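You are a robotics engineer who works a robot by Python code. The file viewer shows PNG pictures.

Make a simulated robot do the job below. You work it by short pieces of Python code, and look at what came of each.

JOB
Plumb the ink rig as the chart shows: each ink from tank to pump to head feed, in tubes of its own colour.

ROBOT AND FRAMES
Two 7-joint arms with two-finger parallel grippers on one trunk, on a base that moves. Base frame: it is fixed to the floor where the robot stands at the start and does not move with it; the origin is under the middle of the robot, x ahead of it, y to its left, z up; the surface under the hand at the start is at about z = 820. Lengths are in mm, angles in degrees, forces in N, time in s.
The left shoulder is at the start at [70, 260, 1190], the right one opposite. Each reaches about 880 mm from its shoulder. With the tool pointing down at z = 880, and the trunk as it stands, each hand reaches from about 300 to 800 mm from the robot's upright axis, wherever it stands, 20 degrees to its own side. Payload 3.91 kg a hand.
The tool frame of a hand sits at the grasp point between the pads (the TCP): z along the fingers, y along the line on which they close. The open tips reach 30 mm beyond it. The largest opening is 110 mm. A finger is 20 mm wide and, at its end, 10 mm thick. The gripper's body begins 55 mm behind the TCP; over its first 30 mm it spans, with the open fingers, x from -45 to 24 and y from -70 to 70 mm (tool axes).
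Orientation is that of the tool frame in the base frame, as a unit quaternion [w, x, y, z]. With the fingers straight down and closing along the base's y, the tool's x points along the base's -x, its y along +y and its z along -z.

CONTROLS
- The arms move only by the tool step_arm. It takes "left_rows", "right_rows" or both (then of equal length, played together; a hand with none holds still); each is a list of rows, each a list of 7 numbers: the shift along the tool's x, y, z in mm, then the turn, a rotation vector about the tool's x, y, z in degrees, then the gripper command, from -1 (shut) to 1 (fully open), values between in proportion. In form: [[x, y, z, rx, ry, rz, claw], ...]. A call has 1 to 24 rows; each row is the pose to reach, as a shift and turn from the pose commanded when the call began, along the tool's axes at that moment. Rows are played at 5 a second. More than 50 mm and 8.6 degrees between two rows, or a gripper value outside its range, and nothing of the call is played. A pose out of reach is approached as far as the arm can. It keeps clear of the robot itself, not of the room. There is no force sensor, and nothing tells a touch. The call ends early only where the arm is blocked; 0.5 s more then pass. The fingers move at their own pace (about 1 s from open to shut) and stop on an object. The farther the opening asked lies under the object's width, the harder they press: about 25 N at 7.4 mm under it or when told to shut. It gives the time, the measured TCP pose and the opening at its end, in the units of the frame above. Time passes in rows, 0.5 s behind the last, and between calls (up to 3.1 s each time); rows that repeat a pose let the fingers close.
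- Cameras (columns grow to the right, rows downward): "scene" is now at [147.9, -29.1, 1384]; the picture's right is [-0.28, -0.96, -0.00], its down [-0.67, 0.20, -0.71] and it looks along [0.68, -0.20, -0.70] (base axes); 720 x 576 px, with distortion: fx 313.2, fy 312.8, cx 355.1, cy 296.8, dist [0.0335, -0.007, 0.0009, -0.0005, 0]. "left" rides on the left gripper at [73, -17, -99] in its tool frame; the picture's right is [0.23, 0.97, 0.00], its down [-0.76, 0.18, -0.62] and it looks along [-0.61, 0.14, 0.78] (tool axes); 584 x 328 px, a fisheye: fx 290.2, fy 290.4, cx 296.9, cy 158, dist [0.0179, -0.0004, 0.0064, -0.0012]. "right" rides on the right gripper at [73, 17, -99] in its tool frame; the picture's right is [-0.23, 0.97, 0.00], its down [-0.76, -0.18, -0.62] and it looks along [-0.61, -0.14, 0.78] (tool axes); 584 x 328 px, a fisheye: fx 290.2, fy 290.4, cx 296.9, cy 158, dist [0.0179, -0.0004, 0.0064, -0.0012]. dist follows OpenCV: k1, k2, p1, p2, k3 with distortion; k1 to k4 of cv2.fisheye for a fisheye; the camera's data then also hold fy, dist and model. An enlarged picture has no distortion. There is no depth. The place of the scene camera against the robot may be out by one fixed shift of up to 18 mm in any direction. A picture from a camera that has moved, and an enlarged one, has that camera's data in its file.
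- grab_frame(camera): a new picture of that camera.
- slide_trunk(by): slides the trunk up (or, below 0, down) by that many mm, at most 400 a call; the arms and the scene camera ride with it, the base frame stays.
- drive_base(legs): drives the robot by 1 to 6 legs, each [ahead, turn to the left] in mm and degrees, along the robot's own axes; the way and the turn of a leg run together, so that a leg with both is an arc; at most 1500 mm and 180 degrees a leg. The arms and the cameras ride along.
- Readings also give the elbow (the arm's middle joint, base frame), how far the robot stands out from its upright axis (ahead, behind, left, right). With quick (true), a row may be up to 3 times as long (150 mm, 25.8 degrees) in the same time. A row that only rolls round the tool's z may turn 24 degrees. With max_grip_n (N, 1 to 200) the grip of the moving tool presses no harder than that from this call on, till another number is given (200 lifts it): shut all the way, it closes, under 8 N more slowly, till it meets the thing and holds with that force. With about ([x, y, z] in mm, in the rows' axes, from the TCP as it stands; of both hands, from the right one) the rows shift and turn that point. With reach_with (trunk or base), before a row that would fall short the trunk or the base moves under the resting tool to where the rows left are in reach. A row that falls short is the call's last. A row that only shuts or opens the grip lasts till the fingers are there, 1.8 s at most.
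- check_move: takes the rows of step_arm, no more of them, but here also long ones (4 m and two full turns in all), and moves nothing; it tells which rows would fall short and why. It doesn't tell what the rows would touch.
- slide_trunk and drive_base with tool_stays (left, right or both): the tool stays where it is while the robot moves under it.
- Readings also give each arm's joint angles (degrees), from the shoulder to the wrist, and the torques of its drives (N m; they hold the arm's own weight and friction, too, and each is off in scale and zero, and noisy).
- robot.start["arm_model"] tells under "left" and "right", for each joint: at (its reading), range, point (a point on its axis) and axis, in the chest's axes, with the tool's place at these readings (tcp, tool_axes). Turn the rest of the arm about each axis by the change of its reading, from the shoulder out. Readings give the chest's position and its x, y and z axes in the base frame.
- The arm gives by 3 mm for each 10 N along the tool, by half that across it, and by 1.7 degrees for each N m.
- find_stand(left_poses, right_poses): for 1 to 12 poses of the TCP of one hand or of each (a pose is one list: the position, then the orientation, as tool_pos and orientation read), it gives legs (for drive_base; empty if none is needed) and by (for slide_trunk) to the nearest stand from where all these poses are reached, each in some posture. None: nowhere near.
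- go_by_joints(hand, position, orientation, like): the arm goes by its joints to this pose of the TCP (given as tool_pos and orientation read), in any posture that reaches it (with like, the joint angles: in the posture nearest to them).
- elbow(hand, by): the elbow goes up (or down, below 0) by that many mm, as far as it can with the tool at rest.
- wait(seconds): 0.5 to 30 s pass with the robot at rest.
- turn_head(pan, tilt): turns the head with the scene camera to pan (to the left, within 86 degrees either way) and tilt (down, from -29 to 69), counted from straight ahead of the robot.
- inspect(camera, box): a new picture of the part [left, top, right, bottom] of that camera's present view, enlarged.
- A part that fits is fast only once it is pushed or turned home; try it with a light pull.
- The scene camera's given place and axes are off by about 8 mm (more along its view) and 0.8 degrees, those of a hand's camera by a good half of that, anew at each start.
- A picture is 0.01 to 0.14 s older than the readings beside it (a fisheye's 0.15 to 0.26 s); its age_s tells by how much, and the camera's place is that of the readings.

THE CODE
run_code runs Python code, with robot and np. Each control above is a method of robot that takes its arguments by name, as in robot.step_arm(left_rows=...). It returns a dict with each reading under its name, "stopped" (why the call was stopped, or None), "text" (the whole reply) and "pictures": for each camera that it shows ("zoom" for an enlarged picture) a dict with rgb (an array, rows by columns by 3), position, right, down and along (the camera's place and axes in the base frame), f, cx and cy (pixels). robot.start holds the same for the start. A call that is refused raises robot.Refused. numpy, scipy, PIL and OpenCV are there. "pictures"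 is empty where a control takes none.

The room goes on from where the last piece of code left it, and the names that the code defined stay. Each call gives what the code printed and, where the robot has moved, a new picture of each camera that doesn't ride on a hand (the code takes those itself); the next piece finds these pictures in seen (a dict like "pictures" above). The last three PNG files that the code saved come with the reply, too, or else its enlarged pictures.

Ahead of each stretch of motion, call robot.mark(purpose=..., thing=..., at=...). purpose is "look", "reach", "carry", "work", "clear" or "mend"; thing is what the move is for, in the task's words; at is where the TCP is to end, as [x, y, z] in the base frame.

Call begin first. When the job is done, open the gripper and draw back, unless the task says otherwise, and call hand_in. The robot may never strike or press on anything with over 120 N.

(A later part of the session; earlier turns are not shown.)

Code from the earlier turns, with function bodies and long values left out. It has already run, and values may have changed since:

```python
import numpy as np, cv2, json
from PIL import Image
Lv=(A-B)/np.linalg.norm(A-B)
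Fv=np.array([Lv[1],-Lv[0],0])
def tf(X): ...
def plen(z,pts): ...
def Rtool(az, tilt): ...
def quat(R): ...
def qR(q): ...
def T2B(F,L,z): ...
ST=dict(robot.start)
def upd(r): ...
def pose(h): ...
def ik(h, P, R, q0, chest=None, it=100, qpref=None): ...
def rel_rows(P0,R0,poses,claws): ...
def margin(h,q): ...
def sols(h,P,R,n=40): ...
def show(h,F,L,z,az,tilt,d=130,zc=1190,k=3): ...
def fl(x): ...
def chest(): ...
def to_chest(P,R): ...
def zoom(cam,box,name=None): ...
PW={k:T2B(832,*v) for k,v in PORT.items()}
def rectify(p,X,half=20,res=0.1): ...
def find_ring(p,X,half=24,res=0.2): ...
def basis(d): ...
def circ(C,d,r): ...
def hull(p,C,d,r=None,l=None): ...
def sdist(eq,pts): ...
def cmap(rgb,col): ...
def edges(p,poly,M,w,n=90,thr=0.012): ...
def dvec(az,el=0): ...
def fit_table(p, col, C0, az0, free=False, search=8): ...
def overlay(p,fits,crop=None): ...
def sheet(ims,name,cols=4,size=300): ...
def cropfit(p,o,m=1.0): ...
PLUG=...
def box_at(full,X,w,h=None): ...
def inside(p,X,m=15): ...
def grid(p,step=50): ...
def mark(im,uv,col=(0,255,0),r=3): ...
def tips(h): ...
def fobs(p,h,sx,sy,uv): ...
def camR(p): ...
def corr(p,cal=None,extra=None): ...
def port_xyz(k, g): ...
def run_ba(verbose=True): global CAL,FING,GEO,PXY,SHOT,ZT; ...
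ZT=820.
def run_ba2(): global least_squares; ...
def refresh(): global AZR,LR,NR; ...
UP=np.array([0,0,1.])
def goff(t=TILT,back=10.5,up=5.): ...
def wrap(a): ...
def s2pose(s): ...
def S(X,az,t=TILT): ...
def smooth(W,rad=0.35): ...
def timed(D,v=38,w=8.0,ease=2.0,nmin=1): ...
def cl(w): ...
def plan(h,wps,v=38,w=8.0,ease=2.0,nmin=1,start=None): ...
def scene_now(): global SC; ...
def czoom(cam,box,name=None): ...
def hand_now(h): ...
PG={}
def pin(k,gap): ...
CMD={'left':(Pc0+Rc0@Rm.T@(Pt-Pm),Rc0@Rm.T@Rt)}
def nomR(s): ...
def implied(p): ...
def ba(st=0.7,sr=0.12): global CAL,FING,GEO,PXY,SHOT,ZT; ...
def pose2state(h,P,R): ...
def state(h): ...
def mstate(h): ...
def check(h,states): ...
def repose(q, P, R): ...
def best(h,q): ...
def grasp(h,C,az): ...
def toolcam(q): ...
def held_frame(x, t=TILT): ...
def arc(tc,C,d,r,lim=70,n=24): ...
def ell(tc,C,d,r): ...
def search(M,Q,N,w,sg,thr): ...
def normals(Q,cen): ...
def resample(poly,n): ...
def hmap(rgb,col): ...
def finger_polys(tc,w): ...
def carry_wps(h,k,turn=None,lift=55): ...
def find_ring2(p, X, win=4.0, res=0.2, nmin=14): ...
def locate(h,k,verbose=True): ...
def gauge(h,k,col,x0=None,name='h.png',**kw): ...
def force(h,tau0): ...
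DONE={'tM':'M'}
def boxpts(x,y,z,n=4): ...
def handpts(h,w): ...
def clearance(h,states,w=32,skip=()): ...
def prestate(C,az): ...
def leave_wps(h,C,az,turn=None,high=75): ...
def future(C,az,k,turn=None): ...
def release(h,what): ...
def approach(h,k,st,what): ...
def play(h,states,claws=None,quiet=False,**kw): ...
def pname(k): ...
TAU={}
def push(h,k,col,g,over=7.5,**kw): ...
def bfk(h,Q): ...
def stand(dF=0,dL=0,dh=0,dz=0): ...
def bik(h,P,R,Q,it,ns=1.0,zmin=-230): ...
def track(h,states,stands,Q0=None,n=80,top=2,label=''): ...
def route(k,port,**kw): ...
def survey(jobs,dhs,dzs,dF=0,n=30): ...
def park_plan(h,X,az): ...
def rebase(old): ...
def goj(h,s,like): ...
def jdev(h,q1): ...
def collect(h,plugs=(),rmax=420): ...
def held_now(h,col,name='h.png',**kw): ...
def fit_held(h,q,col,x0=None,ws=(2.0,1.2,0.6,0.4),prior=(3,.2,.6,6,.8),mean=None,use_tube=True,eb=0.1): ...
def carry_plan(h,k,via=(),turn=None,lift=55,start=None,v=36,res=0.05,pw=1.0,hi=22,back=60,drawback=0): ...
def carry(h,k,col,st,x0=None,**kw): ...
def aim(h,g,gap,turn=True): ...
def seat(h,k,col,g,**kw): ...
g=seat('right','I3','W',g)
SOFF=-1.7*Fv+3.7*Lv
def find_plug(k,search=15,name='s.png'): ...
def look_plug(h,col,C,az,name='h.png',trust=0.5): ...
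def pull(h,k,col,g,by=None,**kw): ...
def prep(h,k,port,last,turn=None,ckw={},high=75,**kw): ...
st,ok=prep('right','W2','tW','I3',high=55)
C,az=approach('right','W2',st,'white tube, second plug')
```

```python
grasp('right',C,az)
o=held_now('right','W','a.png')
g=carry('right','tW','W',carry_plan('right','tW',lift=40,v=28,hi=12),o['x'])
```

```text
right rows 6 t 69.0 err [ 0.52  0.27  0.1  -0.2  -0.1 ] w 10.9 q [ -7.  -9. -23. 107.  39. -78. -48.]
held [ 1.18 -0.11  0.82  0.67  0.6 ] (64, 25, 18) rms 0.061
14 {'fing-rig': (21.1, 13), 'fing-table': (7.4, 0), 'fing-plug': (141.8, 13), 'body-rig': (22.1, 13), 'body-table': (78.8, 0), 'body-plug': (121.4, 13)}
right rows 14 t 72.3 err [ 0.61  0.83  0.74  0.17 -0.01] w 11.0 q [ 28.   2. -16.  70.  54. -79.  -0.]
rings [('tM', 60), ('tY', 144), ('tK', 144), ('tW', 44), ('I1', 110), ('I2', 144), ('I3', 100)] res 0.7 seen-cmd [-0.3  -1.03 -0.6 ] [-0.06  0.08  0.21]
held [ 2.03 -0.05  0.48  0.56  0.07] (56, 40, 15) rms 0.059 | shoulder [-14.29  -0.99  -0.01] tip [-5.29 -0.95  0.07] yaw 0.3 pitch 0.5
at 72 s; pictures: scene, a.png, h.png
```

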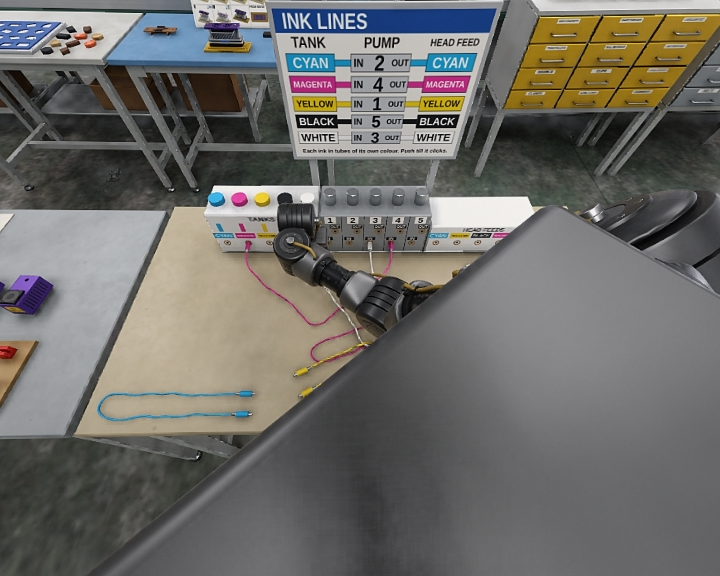

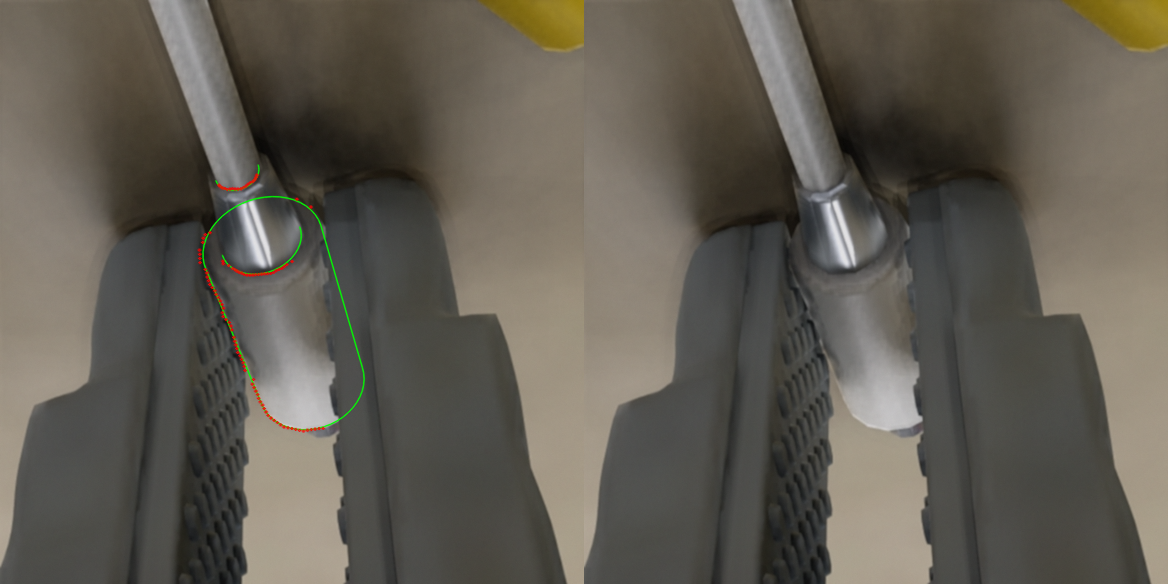

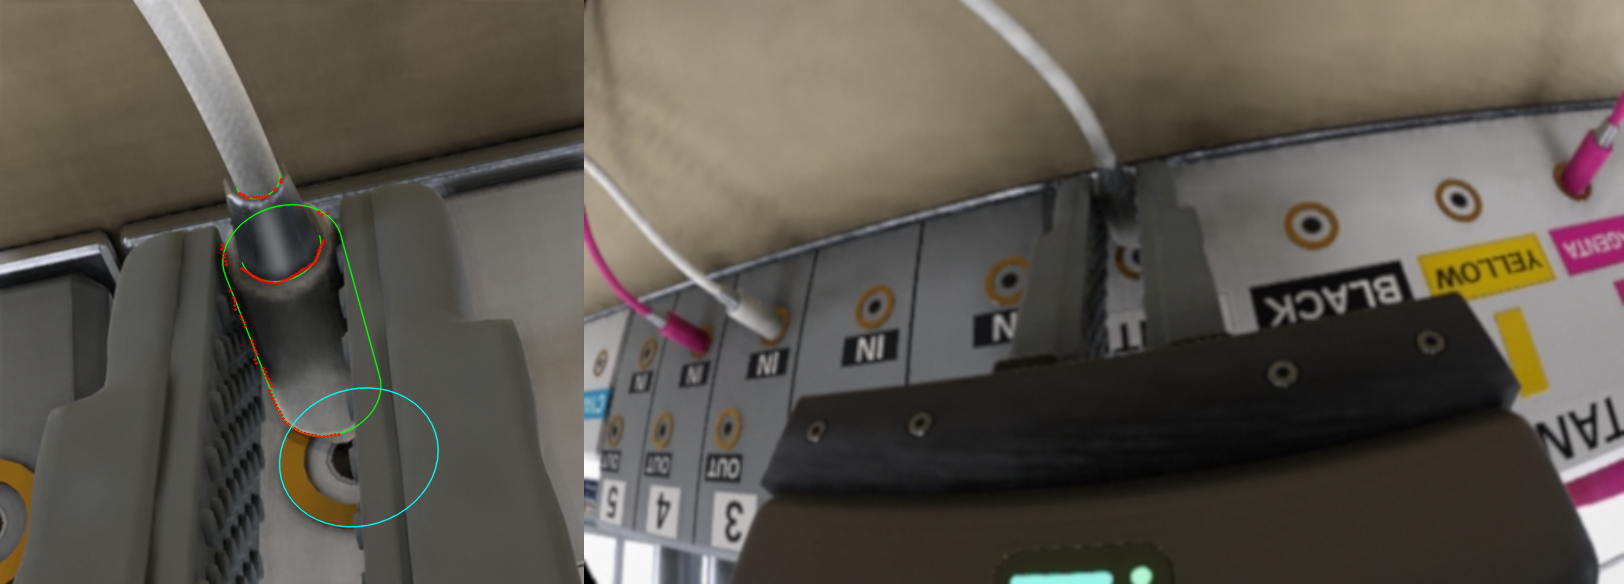

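```python
g=seat('right','tW','W',g)
find_plug('Y1',name='a.png');find_plug('Y2',name='b.png')
```

```text
right rows 6 t 73.9 err [-6.66 -1.04 -0.09 -0.08 -0.9 ] w 10.9 q [ 30.   2. -12.  66.  50. -77.   0.]
rings [('tM', 64), ('tY', 144), ('tK', 144), ('tW', 28), ('I1', 144), ('O1', 38), ('I2', 144), ('O2', 84), ('I3', 102)] res 1.0 seen-cmd [-6.85 -0.71  0.16] [-0.05  0.65  0.02]
held [ 1.46 -0.06  0.68  0.94 -0.09] (55, 40, 18) rms 0.058 | shoulder [0.14 0.04 0.71] tip [9.14 0.03 0.77] yaw -0.1 pitch 0.3
force [13.59  3.24  0.4 ]
right rows 3 t 74.8 err [ 2.35 -1.02 -0.26  0.04  0.12] w 10.9 q [ 30.   2. -13.  68.  51. -77.   0.]
rings [('tM', 60), ('tY', 144), ('tK', 144), ('tW', 30), ('I1', 144), ('O1', 34), ('I2', 144), ('O2', 80), ('I3', 100)] res 0.8 seen-cmd [ 1.89 -0.81 -0.13] [-0.11  0.08  0.1 ]
held [ 1.3  -0.1   0.71  0.89 -0.2 ] (49, 39, 20) rms 0.058 | shoulder [-0.08 -0.01  0.7 ] tip [ 8.92 -0.03  0.83] yaw -0.1 pitch 0.9
force [-2.33  2.14 -1.36]
HOLDS tW
Y1 scene [448.01 177.11 824.77] az 120.6 moved 5.1 rms 0.08 n 90
Y2 scene [399.98 160.9  824.77] az 117.7 moved 4.9 rms 0.10 n 78
at 75 s; pictures: scene, h.png, a.png, b.png
```

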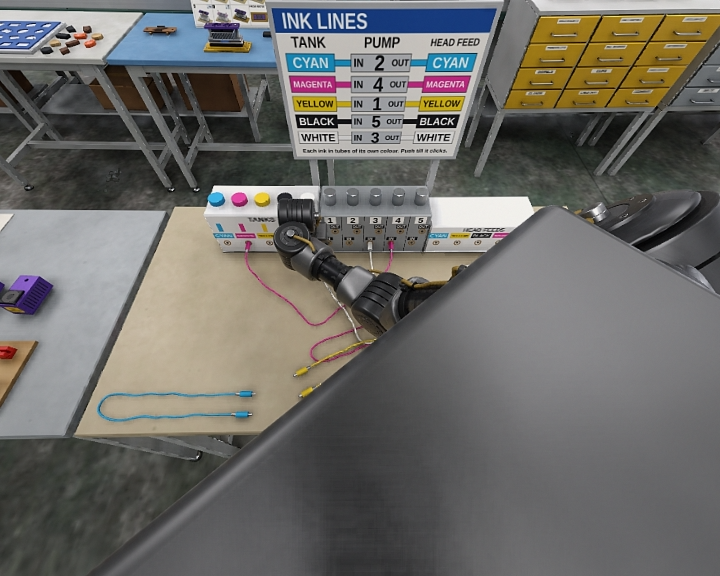

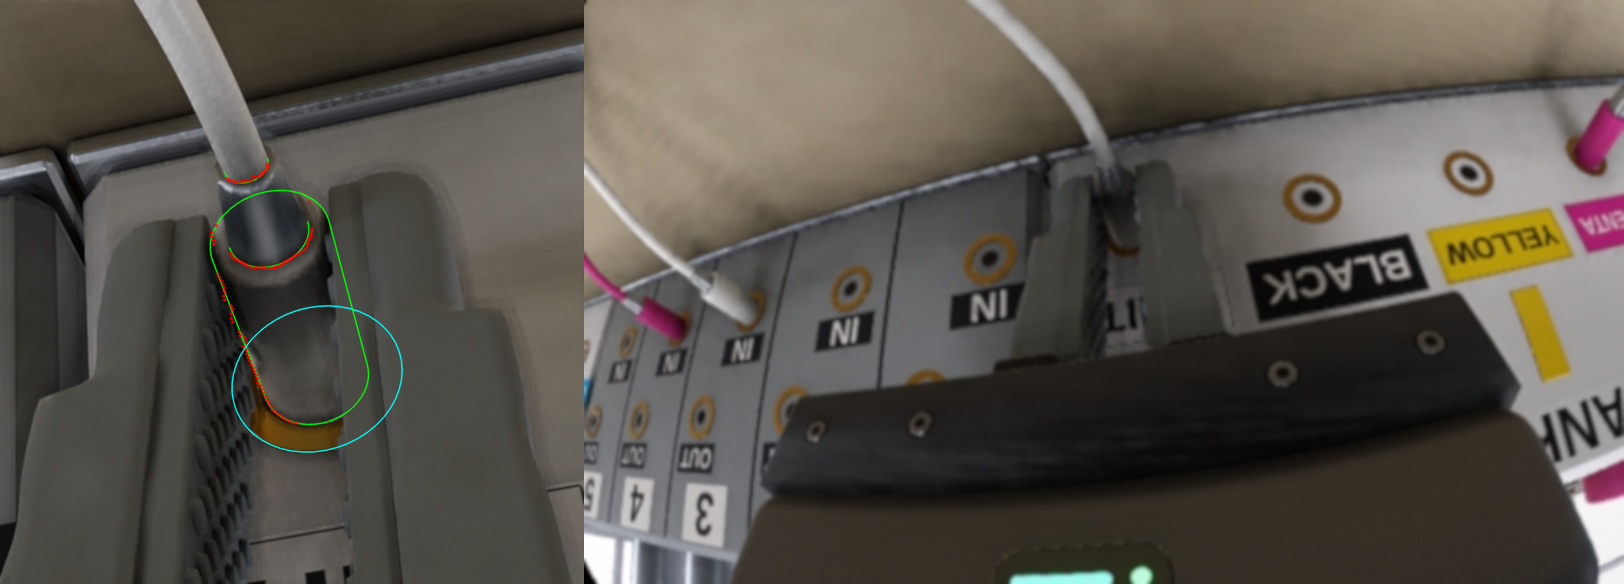

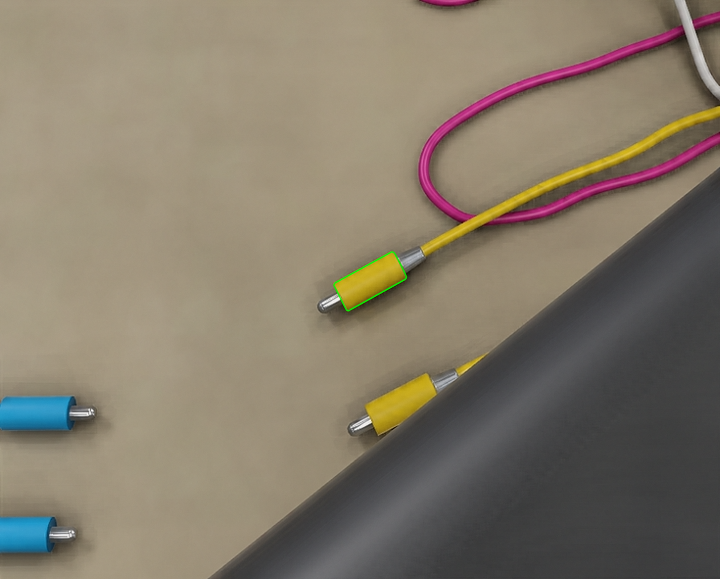

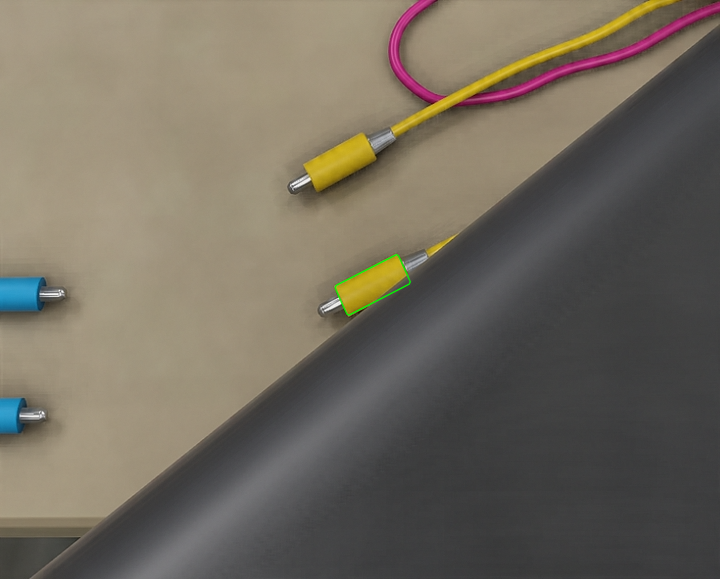

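```python
st,ok=prep('right','Y1','I1','tW',high=55,ckw=dict(lift=40,hi=15))
if ok:
    release('right','white plug in the white tank port')
    C,az=approach('right','Y1',st,'yellow tube, first plug');print(ST['right_elbow'])
```

```text
20 {'fing-rig': (12.4, 0), 'fing-table': (25.0, 19), 'fing-plug': (133.3, 0), 'body-rig': (13.4, 0), 'body-table': (96.4, 19), 'body-plug': (124.7, 0)}
every row is in reach | every row is in reach
right rows 20 t 80.8 err [ 1.22 -1.02  0.26  0.04 -0.24] w 32.0 q [  -5.   -8.  -16.  112.   50. -106. -114.]
hand cam: along 2.10 side -0.95 daz 0.2 rms 0.07 n 79 best-cmd [ 0.5  -0.47  0.2 ]
[232.2, -187.0, 996.1]
at 81 s; pictures: scene, h.png
```

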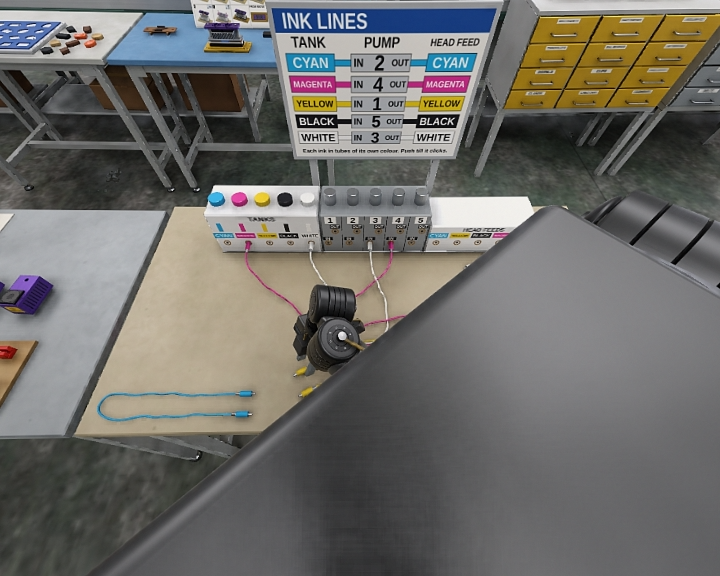

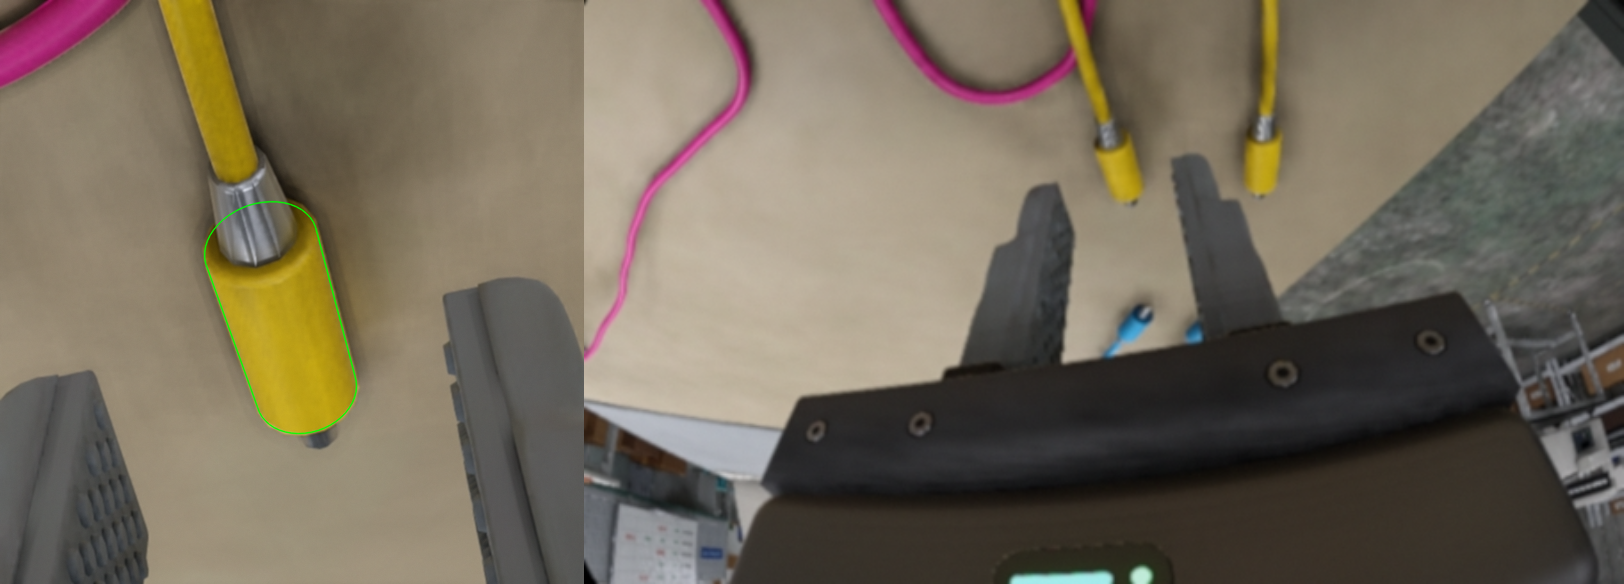

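```python
grasp('right',C,az)
o=held_now('right','Y','a.png')
g=carry('right','I1','Y',carry_plan('right','I1',lift=40,v=28,hi=15),o['x'])
```

```text
right rows 6 t 83.7 err [ 0.77  0.76  0.09 -0.13 -0.08] w 11.3 q [  -3.   -9.  -18.  106.   65. -102. -127.]
held [0.04 0.02 0.48 0.67 0.44] (73, 40, 20) rms 0.053
20 {'fing-rig': (21.1, 19), 'fing-table': (7.4, 0), 'fing-plug': (27.3, 19), 'body-rig': (22.1, 19), 'body-table': (78.8, 0), 'body-plug': (74.3, 19)}
right rows 20 t 88.1 err [ 0.22  0.11 -1.74 -0.13  0.07] w 11.3 q [ 24.   5. -13.  78.  60. -80.  -9.]
rings [('tW', 102), ('I1', 58), ('I2', 144), ('I3', 102), ('I4', 66)] res 1.3 seen-cmd [-4.93 -0.35 -0.88] [-0.03  0.02  0.49]
held [-0.36 -0.08  0.58 -0.05  0.12] (57, 40, 12) rms 0.053 | shoulder [-21.3   -0.2   -0.31] tip [-12.3   -0.11  -0.32] yaw 0.6 pitch -0.1
at 88 s; pictures: scene, a.png, h.png
```

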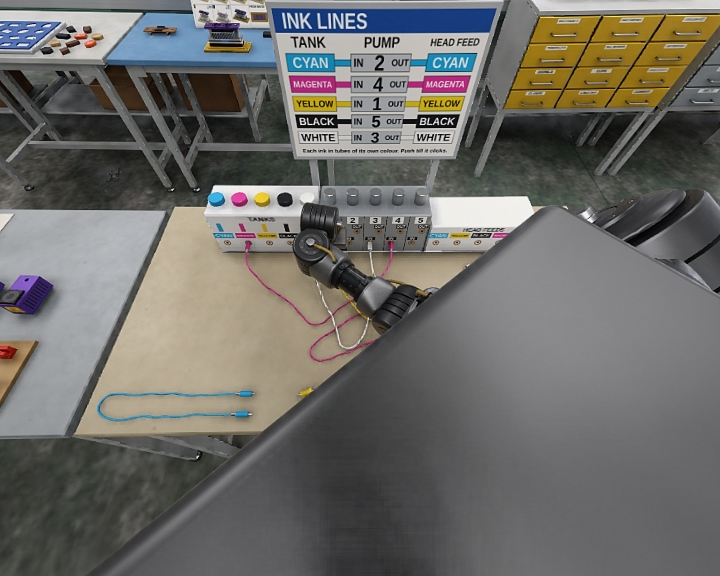

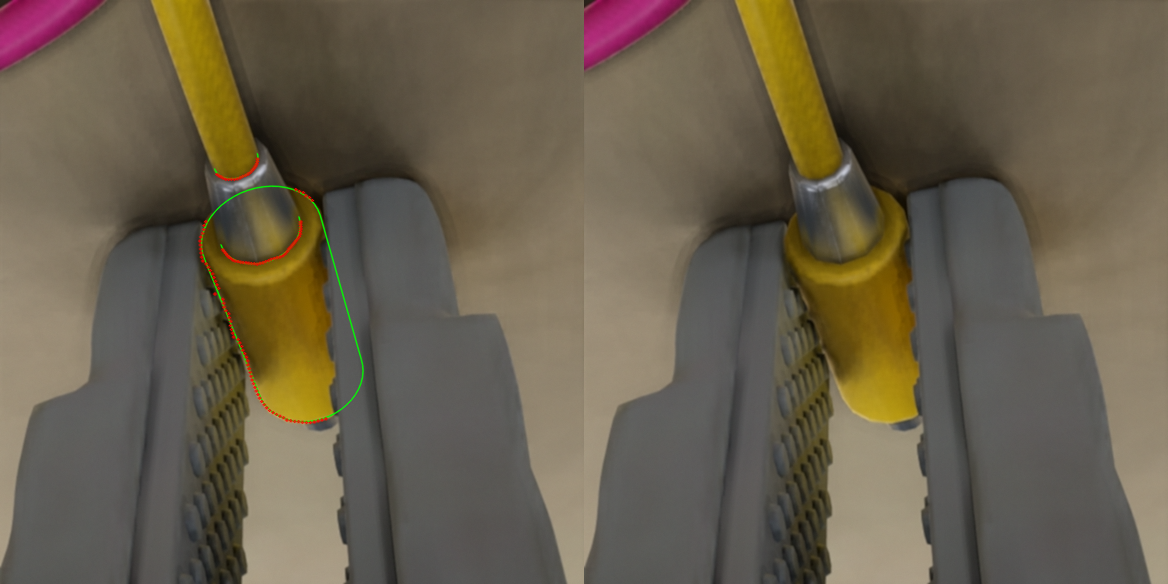

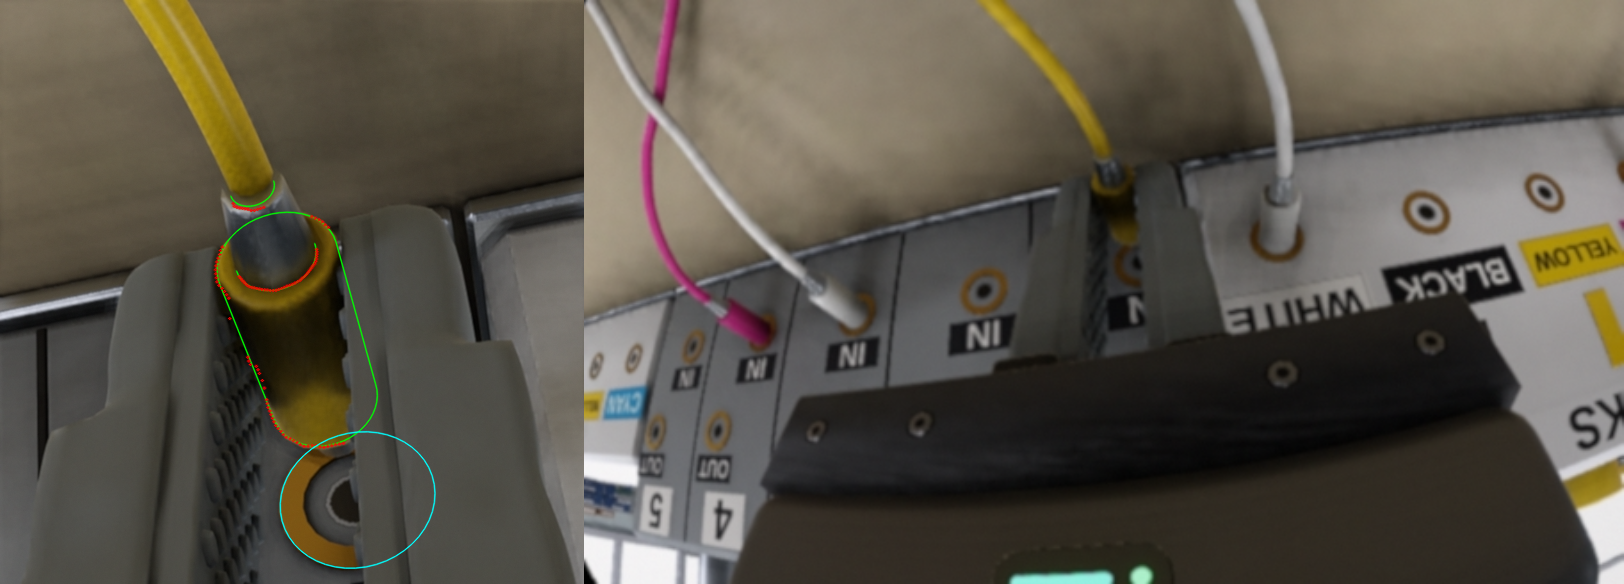

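```python
g=gauge('right','I1','Y',g['x'])
print(hand_now('right')['raw']['age_s'])
```

```text
rings [('tW', 102), ('I1', 58), ('I2', 144), ('I3', 102), ('I4', 66)] res 1.3 seen-cmd [-4.93 -0.34 -0.88] [-0.03  0.02  0.49]
held [-0.36 -0.08  0.58 -0.04  0.12] (59, 40, 11) rms 0.053 | shoulder [-21.3   -0.19  -0.31] tip [-12.3   -0.1   -0.32] yaw 0.6 pitch -0.1
0.245
at 88 s; pictures: h.png
```

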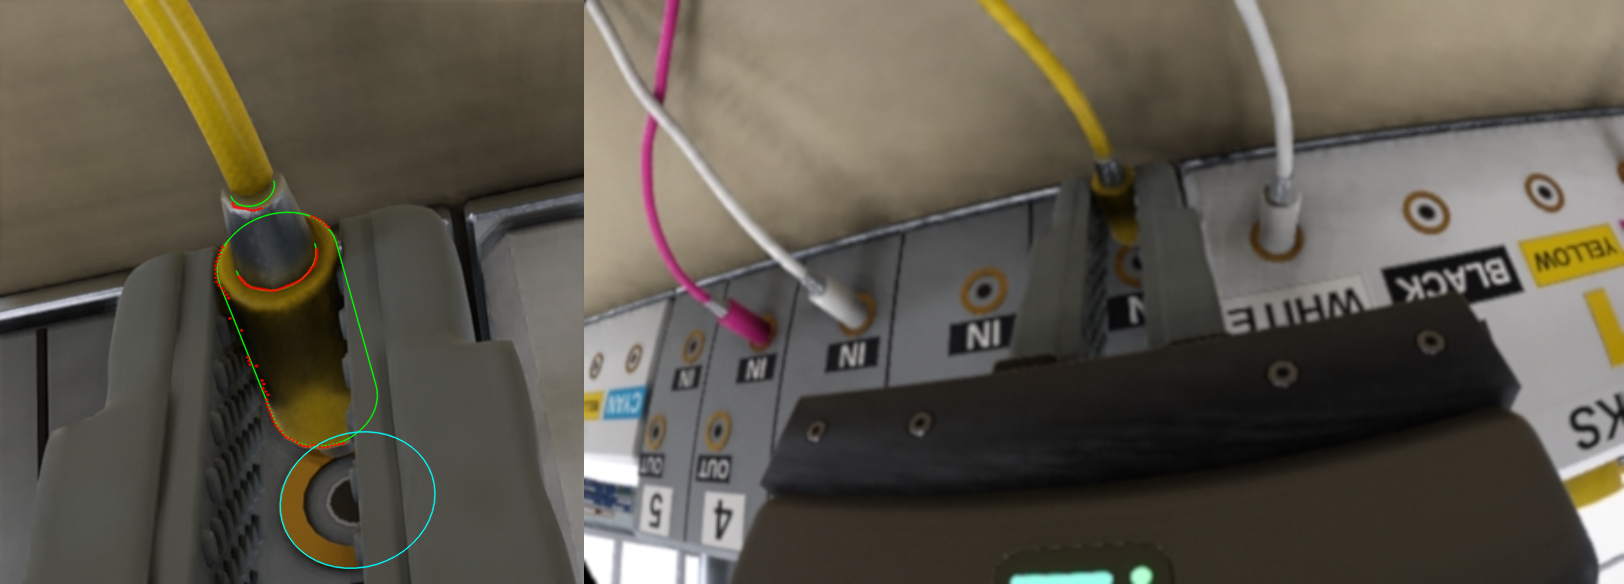

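```python
_timed=timed
def timed(D,v=38,w=8.0,ease=2.0,nmin=1):
    st=_timed(D,v,w,ease,nmin)
    if len(st)>1 and np.linalg.norm(st[-1][:3]-st[-2][:3])>1.5:
        last=st[-1]+(st[-2]-st[-1])*0.06;st=np.vstack([st[:-1],last,st[-1]])
    return st
upd(robot.wait(seconds=0.5))
g=gauge('right','I1','Y',g['x'],name='a.png')
if np.hypot(*g['tip'][1:])<3: g=seat('right','I1','Y',g)
```

```text
rings [('tY', 144), ('tK', 144), ('tW', 98), ('I1', 59), ('I2', 144), ('I3', 102), ('I4', 60)] res 0.5 seen-cmd [-1.14  0.06 -1.75] [ 0.05 -0.06  0.05]
held [-0.37 -0.05  0.55  0.19  0.3 ] (56, 40, 20) rms 0.063 | shoulder [-17.49   0.13  -1.13] tip [-8.49  0.19 -1.1 ] yaw 0.4 pitch 0.2
right rows 6 t 90.1 err [-7.95  1.97 -1.5   0.24 -0.64] w 11.3 q [ 26.   4.  -8.  74.  54. -79.  -9.]
rings [('tK', 144), ('tW', 102), ('I2', 144), ('O2', 38), ('I3', 102), ('O3', 144)] res 0.8 seen-cmd [-8.15 -0.02 -1.06] [0.33 0.46 0.34]
held [-0.58 -0.11  0.47 -0.53 -0.33] (52, 40, 20) rms 0.032 | shoulder [ 0.02 -0.18  0.14] tip [ 9.02 -0.18 -0.03] yaw 0.0 pitch -1.1
force [12.25 -2.62  3.69]
right rows 3 t 91.2 err [ 1.    2.01 -1.67  0.24 -0.07] w 11.3 q [ 25.   4.  -9.  75.  56. -79.  -9.]
rings [('tY', 144), ('tK', 144), ('tW', 98), ('I2', 144), ('O2', 38), ('I3', 98), ('O3', 144), ('I4', 58)] res 0.6 seen-cmd [ 0.58 -0.06 -1.28] [0.2  0.01 0.34]
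held [-0.44 -0.08  0.49 -0.16 -0.27] (54, 40, 20) rms 0.034 | shoulder [ 0.09 -0.15  0.23] tip [ 9.09 -0.14  0.19] yaw 0.1 pitch -0.2
force [-0.02 -3.86  4.11]
at 91 s; pictures: scene, a.png, h.png
```

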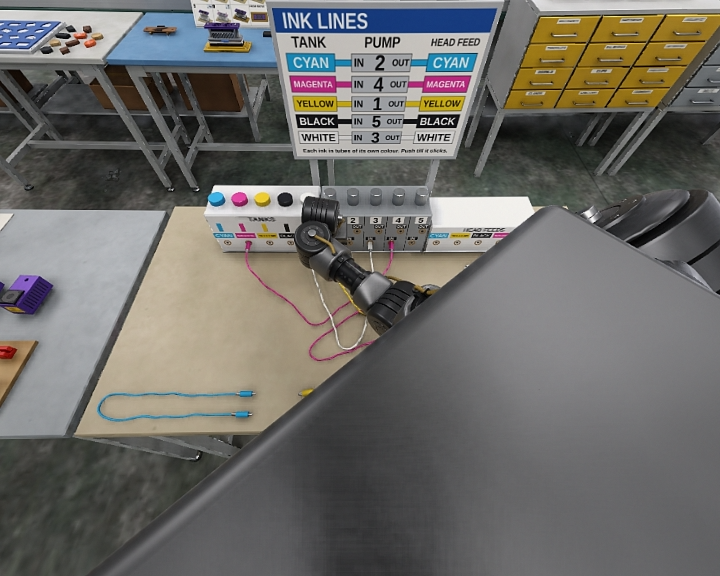

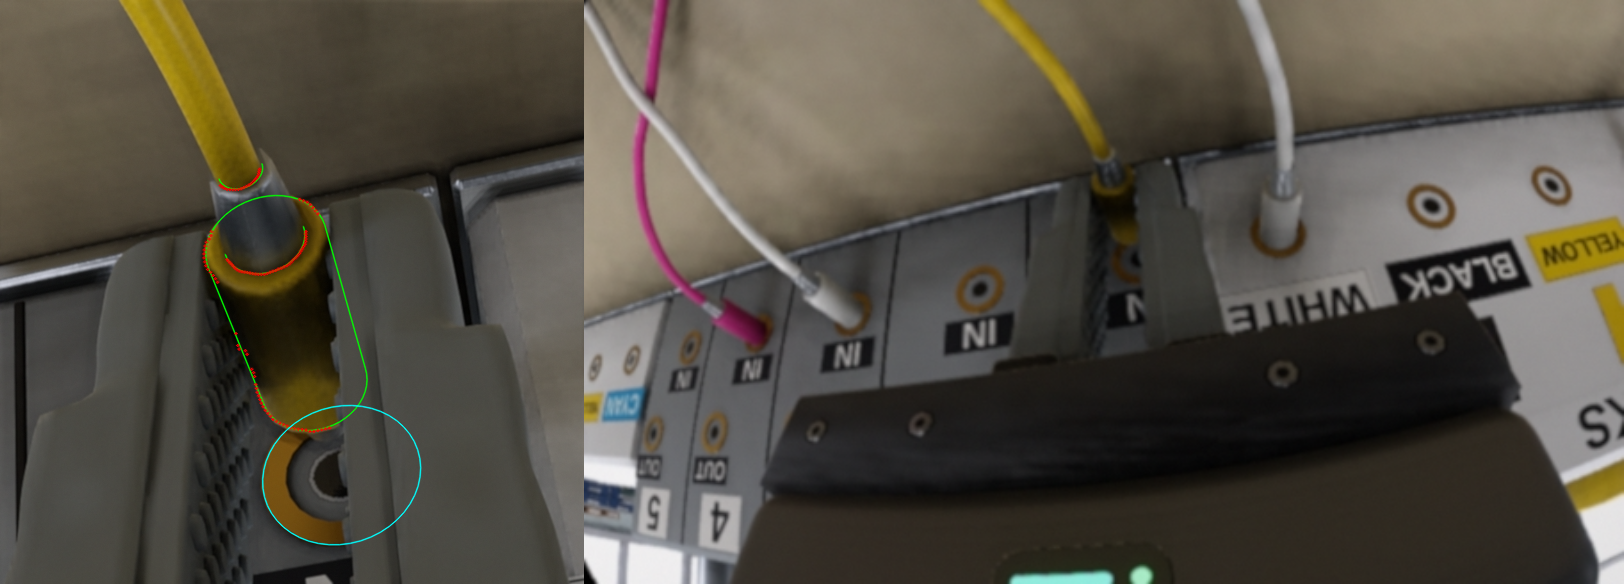

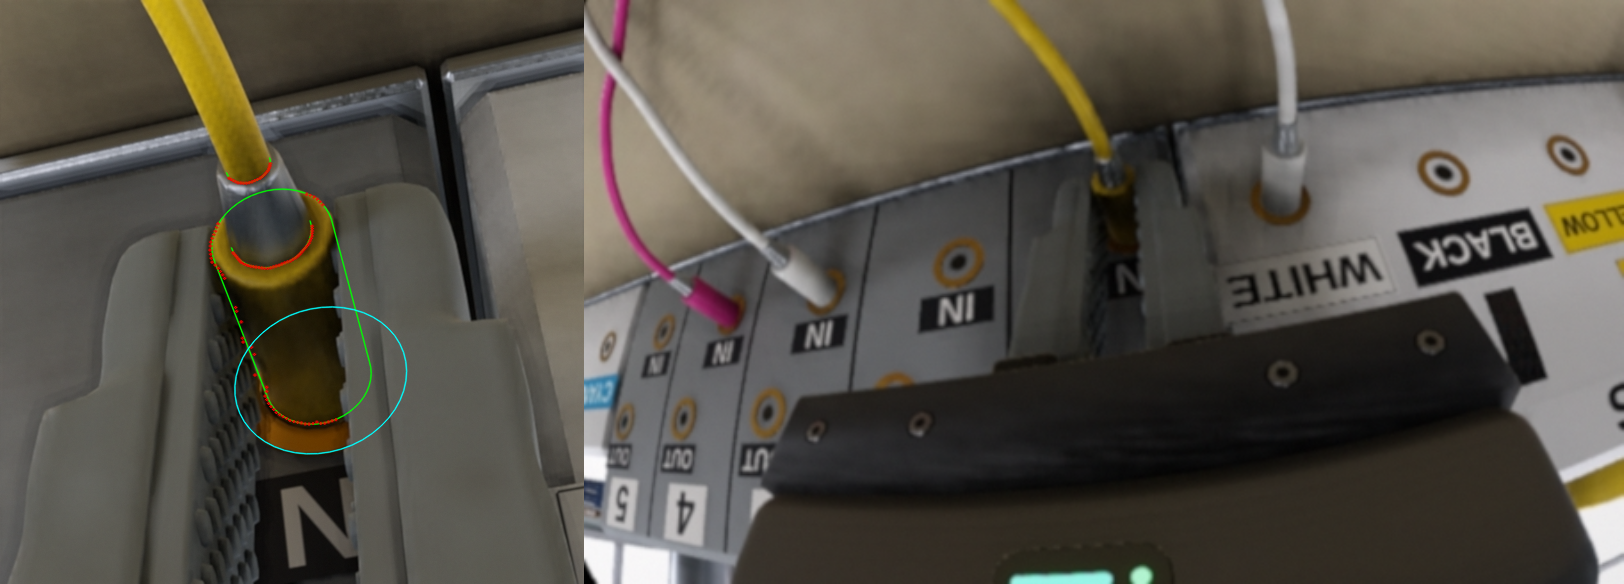

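```python
def pull(h,k,col,g,by=10.8,**kw):
    s0=state(h);play(h,[s0-np.r_[NR*u*by,0,0] for u in ((.45,.85,1) if by>4 else (1,))])
    g2=gauge(h,k,col,g['x'],**kw);g2['F']=force(h,TAU[h]);print('force',g2['F'])
    lag=(g2['P']-CMD[h][0])@NR
    if g2['sh'][0]>-0.8 and (g2['F'][0]<-1.5 or lag>2): DONE[k]=col;print('HOLDS',k)
    return g2
g=pull('right','I1','Y',g,by=2.0)
find_plug('Y2',name='b.png')
st,ok=prep('right','Y2','tY','I1',high=50,ckw=dict(lift=40,hi=15))
```

```text
right rows 1 t 91.6 err [ 3.    1.98 -1.71  0.2   0.19] w 11.3 q [ 25.   4.  -9.  75.  56. -79.  -9.]
rings [('tY', 144), ('tK', 144), ('tW', 98), ('I2', 144), ('O2', 38), ('I3', 98), ('O3', 144), ('I4', 58)] res 0.6 seen-cmd [ 2.55 -0.05 -1.34] [ 0.17 -0.11  0.37]
held [-0.51 -0.1   0.5  -0.32 -0.35] (52, 40, 20) rms 0.035 | shoulder [ 0.04 -0.17  0.2 ] tip [ 9.04 -0.17  0.16] yaw 0.0 pitch -0.3
force [-1.66 -2.35  1.43]
HOLDS I1
Y2 scene [399.16 159.52 824.77] az 102.5 moved 1.6 rms 0.08 n 61
18 {'fing-rig': (11.3, 0), 'fing-table': (25.0, 17), 'fing-plug': (17.6, 0), 'body-rig': (12.3, 0), 'body-table': (96.4, 17), 'body-plug': (79.3, 0)}
every row is in reach | right hand would fall short: row 8 (row 8: the arm would meet the robot's body; short by 12.0 mm and 0.0 degrees; another posture of the arm reaches the last pose; with reach_with the robot looks for a place from which the rows are in reach)
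at 92 s; pictures: scene, h.png, b.png
```

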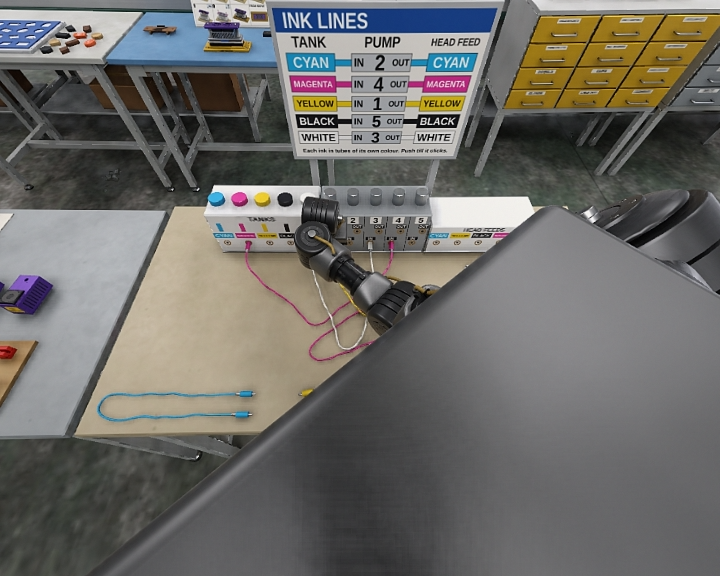

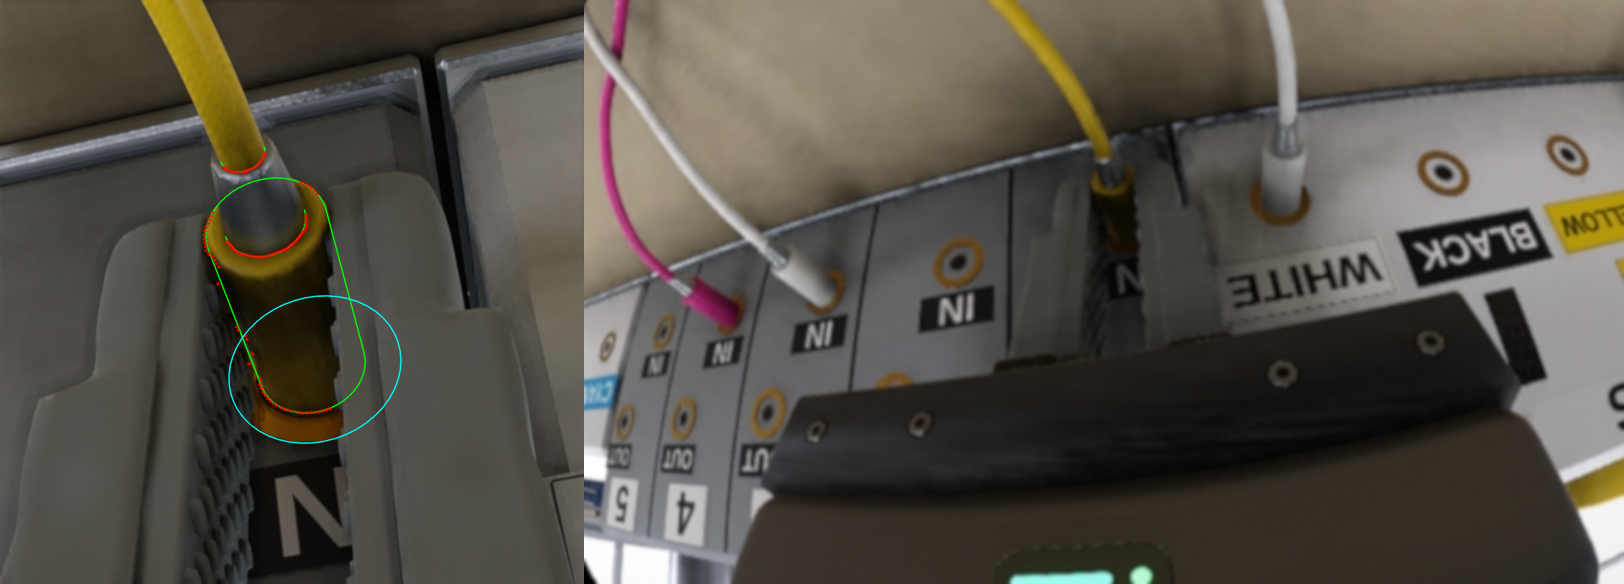

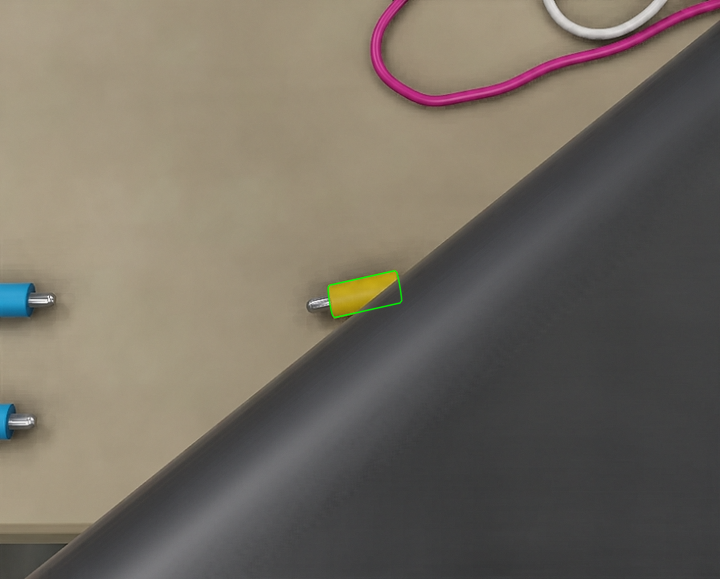

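```python
C,az=PG['Y2'];az=st[-1][3]
o=track('right',route('Y2','tY',lift=40,hi=15),stand(),top=5,n=120)
s0=state('right')
for nm,wps in dict(
  a=[S(s0[:3]+28*UP-14*NR,s0[3]),S(s0[:3]+60*UP-85*NR,s0[3]+10),S(C+110*UP+40*NR-90*LR,az),prestate(C,az)],
  b=[S(s0[:3]+28*UP-14*NR,s0[3]),S(s0[:3]+60*UP-85*NR,s0[3]+10),S(C+90*UP+140*NR-60*LR,az-5),S(C+60*UP-20*dvec(az),az),prestate(C,az)],
  c=[S(s0[:3]+28*UP-14*NR,s0[3]),S(s0[:3]+45*UP-85*NR,s0[3]+5),S(C+50*UP-20*dvec(az),az),prestate(C,az)]).items():
    st_=plan('right',wps);s_=S(C,az);fut=[s_]+list(carry_plan('right','tY',start=s_,lift=40,hi=15))
    dense=list(st_[1::2])+[st_[-1],(st_[-1]+s_)/2]
    print(nm,len(st_),check('right',dense+fut[:1]+fut[2:-1:3]+fut[-1:]))
```

```text
right margin 14 J,row [ 5 14] start [  50.   33. -102.  122.  -44.  -51.   89.] end [ 63.   4. -66.  22. -49. -44. 124.] elbow z 315
 right margin 8 J,row [2 1] start [-15.  -6. -27. 121.  56. -93. -95.] end [ 45.  -4. -18.  39.  26. -68.  32.] elbow z 172
 right margin 3 J,row [2 1] start [-21. -18.  -9. 122.  19. -92. -81.] end [ 45.  -4. -18.  39.  25. -69.  32.] elbow z 172
 right margin -11 J,row [2 0] start [-20. -34.  16. 122. -29. -92. -63.] end [ 45.  -3. -20.  40.  23. -69.  35.] elbow z 172
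a 20 right hand would fall short: row 9, 13 (row 9: the arm would meet the robot's body; short by 8.0 mm and 0.0 degrees; another posture of the arm reaches the last pose; with reach_with the robot looks for a place from which the rows are in reach)
b 21 right hand would fall short: row 12, 13 (row 12: the arm would meet the robot's body; short by 5.0 mm and 0.0 degrees; another posture of the arm reaches the last pose; with reach_with the robot looks for a place from which the rows are in reach)
c 18 right hand would fall short: row 12 (row 12: the arm would meet the robot's body; short by 10.0 mm and 0.0 degrees; another posture of the arm reaches the last pose; with reach_with the robot looks for a place from which the rows are in reach)
at 92 s; pictures: scene
```

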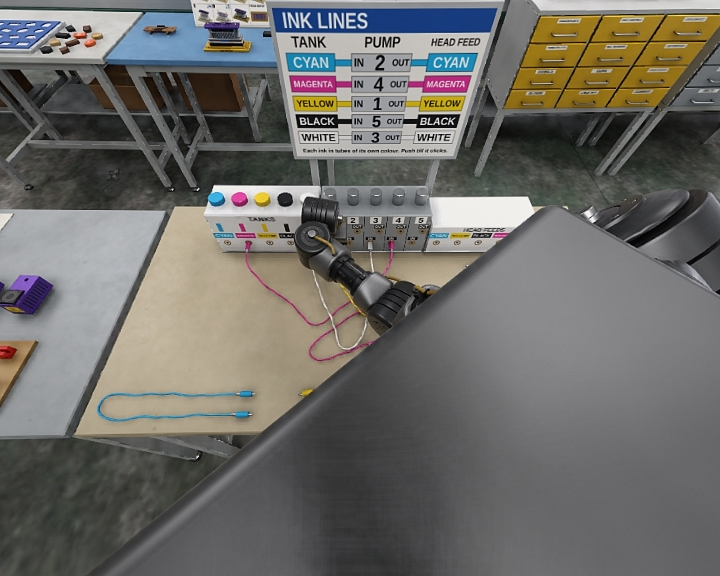

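```python
def clear_poses(h,PRs,w=32,skip=()):
    fing,body=handpts(h,w);pts=np.vstack([fing,body]);A_=np.array([NR,LR,UP]);O=PW['I3'];dr=1e9;dt=1e9
    rig=[((-45,135,-45),(130,445,130)),((-45,-160,-45),(130,135,142)),((-45,-460,-45),(130,-160,68))]
    for P,R in PRs:
        X=(P+pts@R.T-O)@A_.T
        dr=min(dr,min(np.linalg.norm(np.maximum(np.maximum(np.array(lo)-X,X-np.array(hi)),0),axis=1).min() for lo,hi in rig));dt=min(dt,X[:,2].min()+O[2]-ZT)
    return round(dr),round(dt)
def jpath(h,q0,q1,sd=None):
    c_,C_=sd or chest();Q=np.array(q0)+np.linspace(0,1,25)[:,None]*(np.array(q1)-q0);p_,R_,pts,_=bfk(h,Q);X=p_@C_.T+c_
    dev=np.linalg.norm(X-(X[0]+np.linspace(0,1,25)[:,None]*(X[-1]-X[0])),axis=1).max()
    return round(dev),round(X[:,2].min()-min(X[0,2],X[-1,2])),clear_poses(h,[(x,C_@r_) for x,r_ in zip(X,R_)])
def solve(h,s,q,ns=0.0,it=25,sd=None):
    c_,C_=sd or chest();P,R=s2pose(s);Q,err,pts=bik(h,C_.T@(P-c_),C_.T@R,np.atleast_2d(np.array(q,float)),it,ns=ns,zmin=ZT+130-c_[2]);return Q[0],err[0]
s0=state('right')
back=[S(s0[:3]+28*UP-14*NR,s0[3]),S(s0[:3]+70*UP-130*NR,s0[3]+12)]
qb,e=solve('right',back[-1],ST['right_joint angles']);print(qb,e)
hov=S(C+70*UP-20*dvec(az)+15*NR,az-5)
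for like in ([50,33,-102,122,-44,-51,89],[35,28,-80,124,-40,-70,70],[25,20,-60,124,-25,-85,40]):
    qh,e=solve('right',hov,like);print(np.round(qh),e,jpath('right',qb,qh))
```

```text
[  30.15   31.71  -63.02  111.29   70.21 -108.95   18.72] 4.656051890216344e-13
[  57.   33. -102.  130.  -56.  -52.  109.] 4.767390856466635e-13 (152, 0, (81, 71))
[ 41.  34. -78. 130. -75. -53. 108.] 3.3841066036489926e-13 (136, 0, (79, 71))
[-20. -16.  -7. 130.  10. -99. -68.] 4.2202105954822816e-13 (69, 0, (82, 71))
at 92 s; pictures: none, as the robot has not moved
```

```python
release('right','yellow plug in pump 1 IN')
play('right',plan('right',back,v=36))
robot.mark(purpose='reach',thing='yellow tube, second plug',at=fl(s2pose(S(C,az))[0]))
qh,e=solve('right',hov,[50,33,-102,122,-44,-51,89]);print(jpath('right',ST['right_joint angles'],qh))
goj('right',hov,qh)
st=plan('right',[prestate(C,az)],v=22)
s_=S(C,az);fut=[s_]+list(carry_plan('right','tY',start=s_,lift=40,hi=15));fut.append(S(pin('tY',-9),fut[-1][3]))
ck=check('right',list(st)+fut);print(ck)
if ck=='every row is in reach': C,az=approach('right','Y2',st,'yellow tube, second plug')
```

```text
right rows 8 t 94.5 err [-0.78 -1.06 -1.46 -0.31  0.4 ] w 31.9 q [  27.   31.  -58.  112.   64. -108.   21.]
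(154, 0, (81, 71))
None t 97.6 err [ 0.91  1.09 -0.49] q [  55.   34. -100.  130.  -58.  -52.  109.] elbow [564.6, -324.2, 1175.2]
every row is in reach
right rows 6 t 99.3 err [ 0.26  0.66 -0.17 -0.23  0.08] w 31.9 q [ 48.  33. -99. 121. -45. -51.  88.]
hand cam: along 3.49 side -0.37 daz 0.2 rms 0.09 n 80 best-cmd [ 0.28  0.22 -0.02]
at 99 s; pictures: scene, h.png
```

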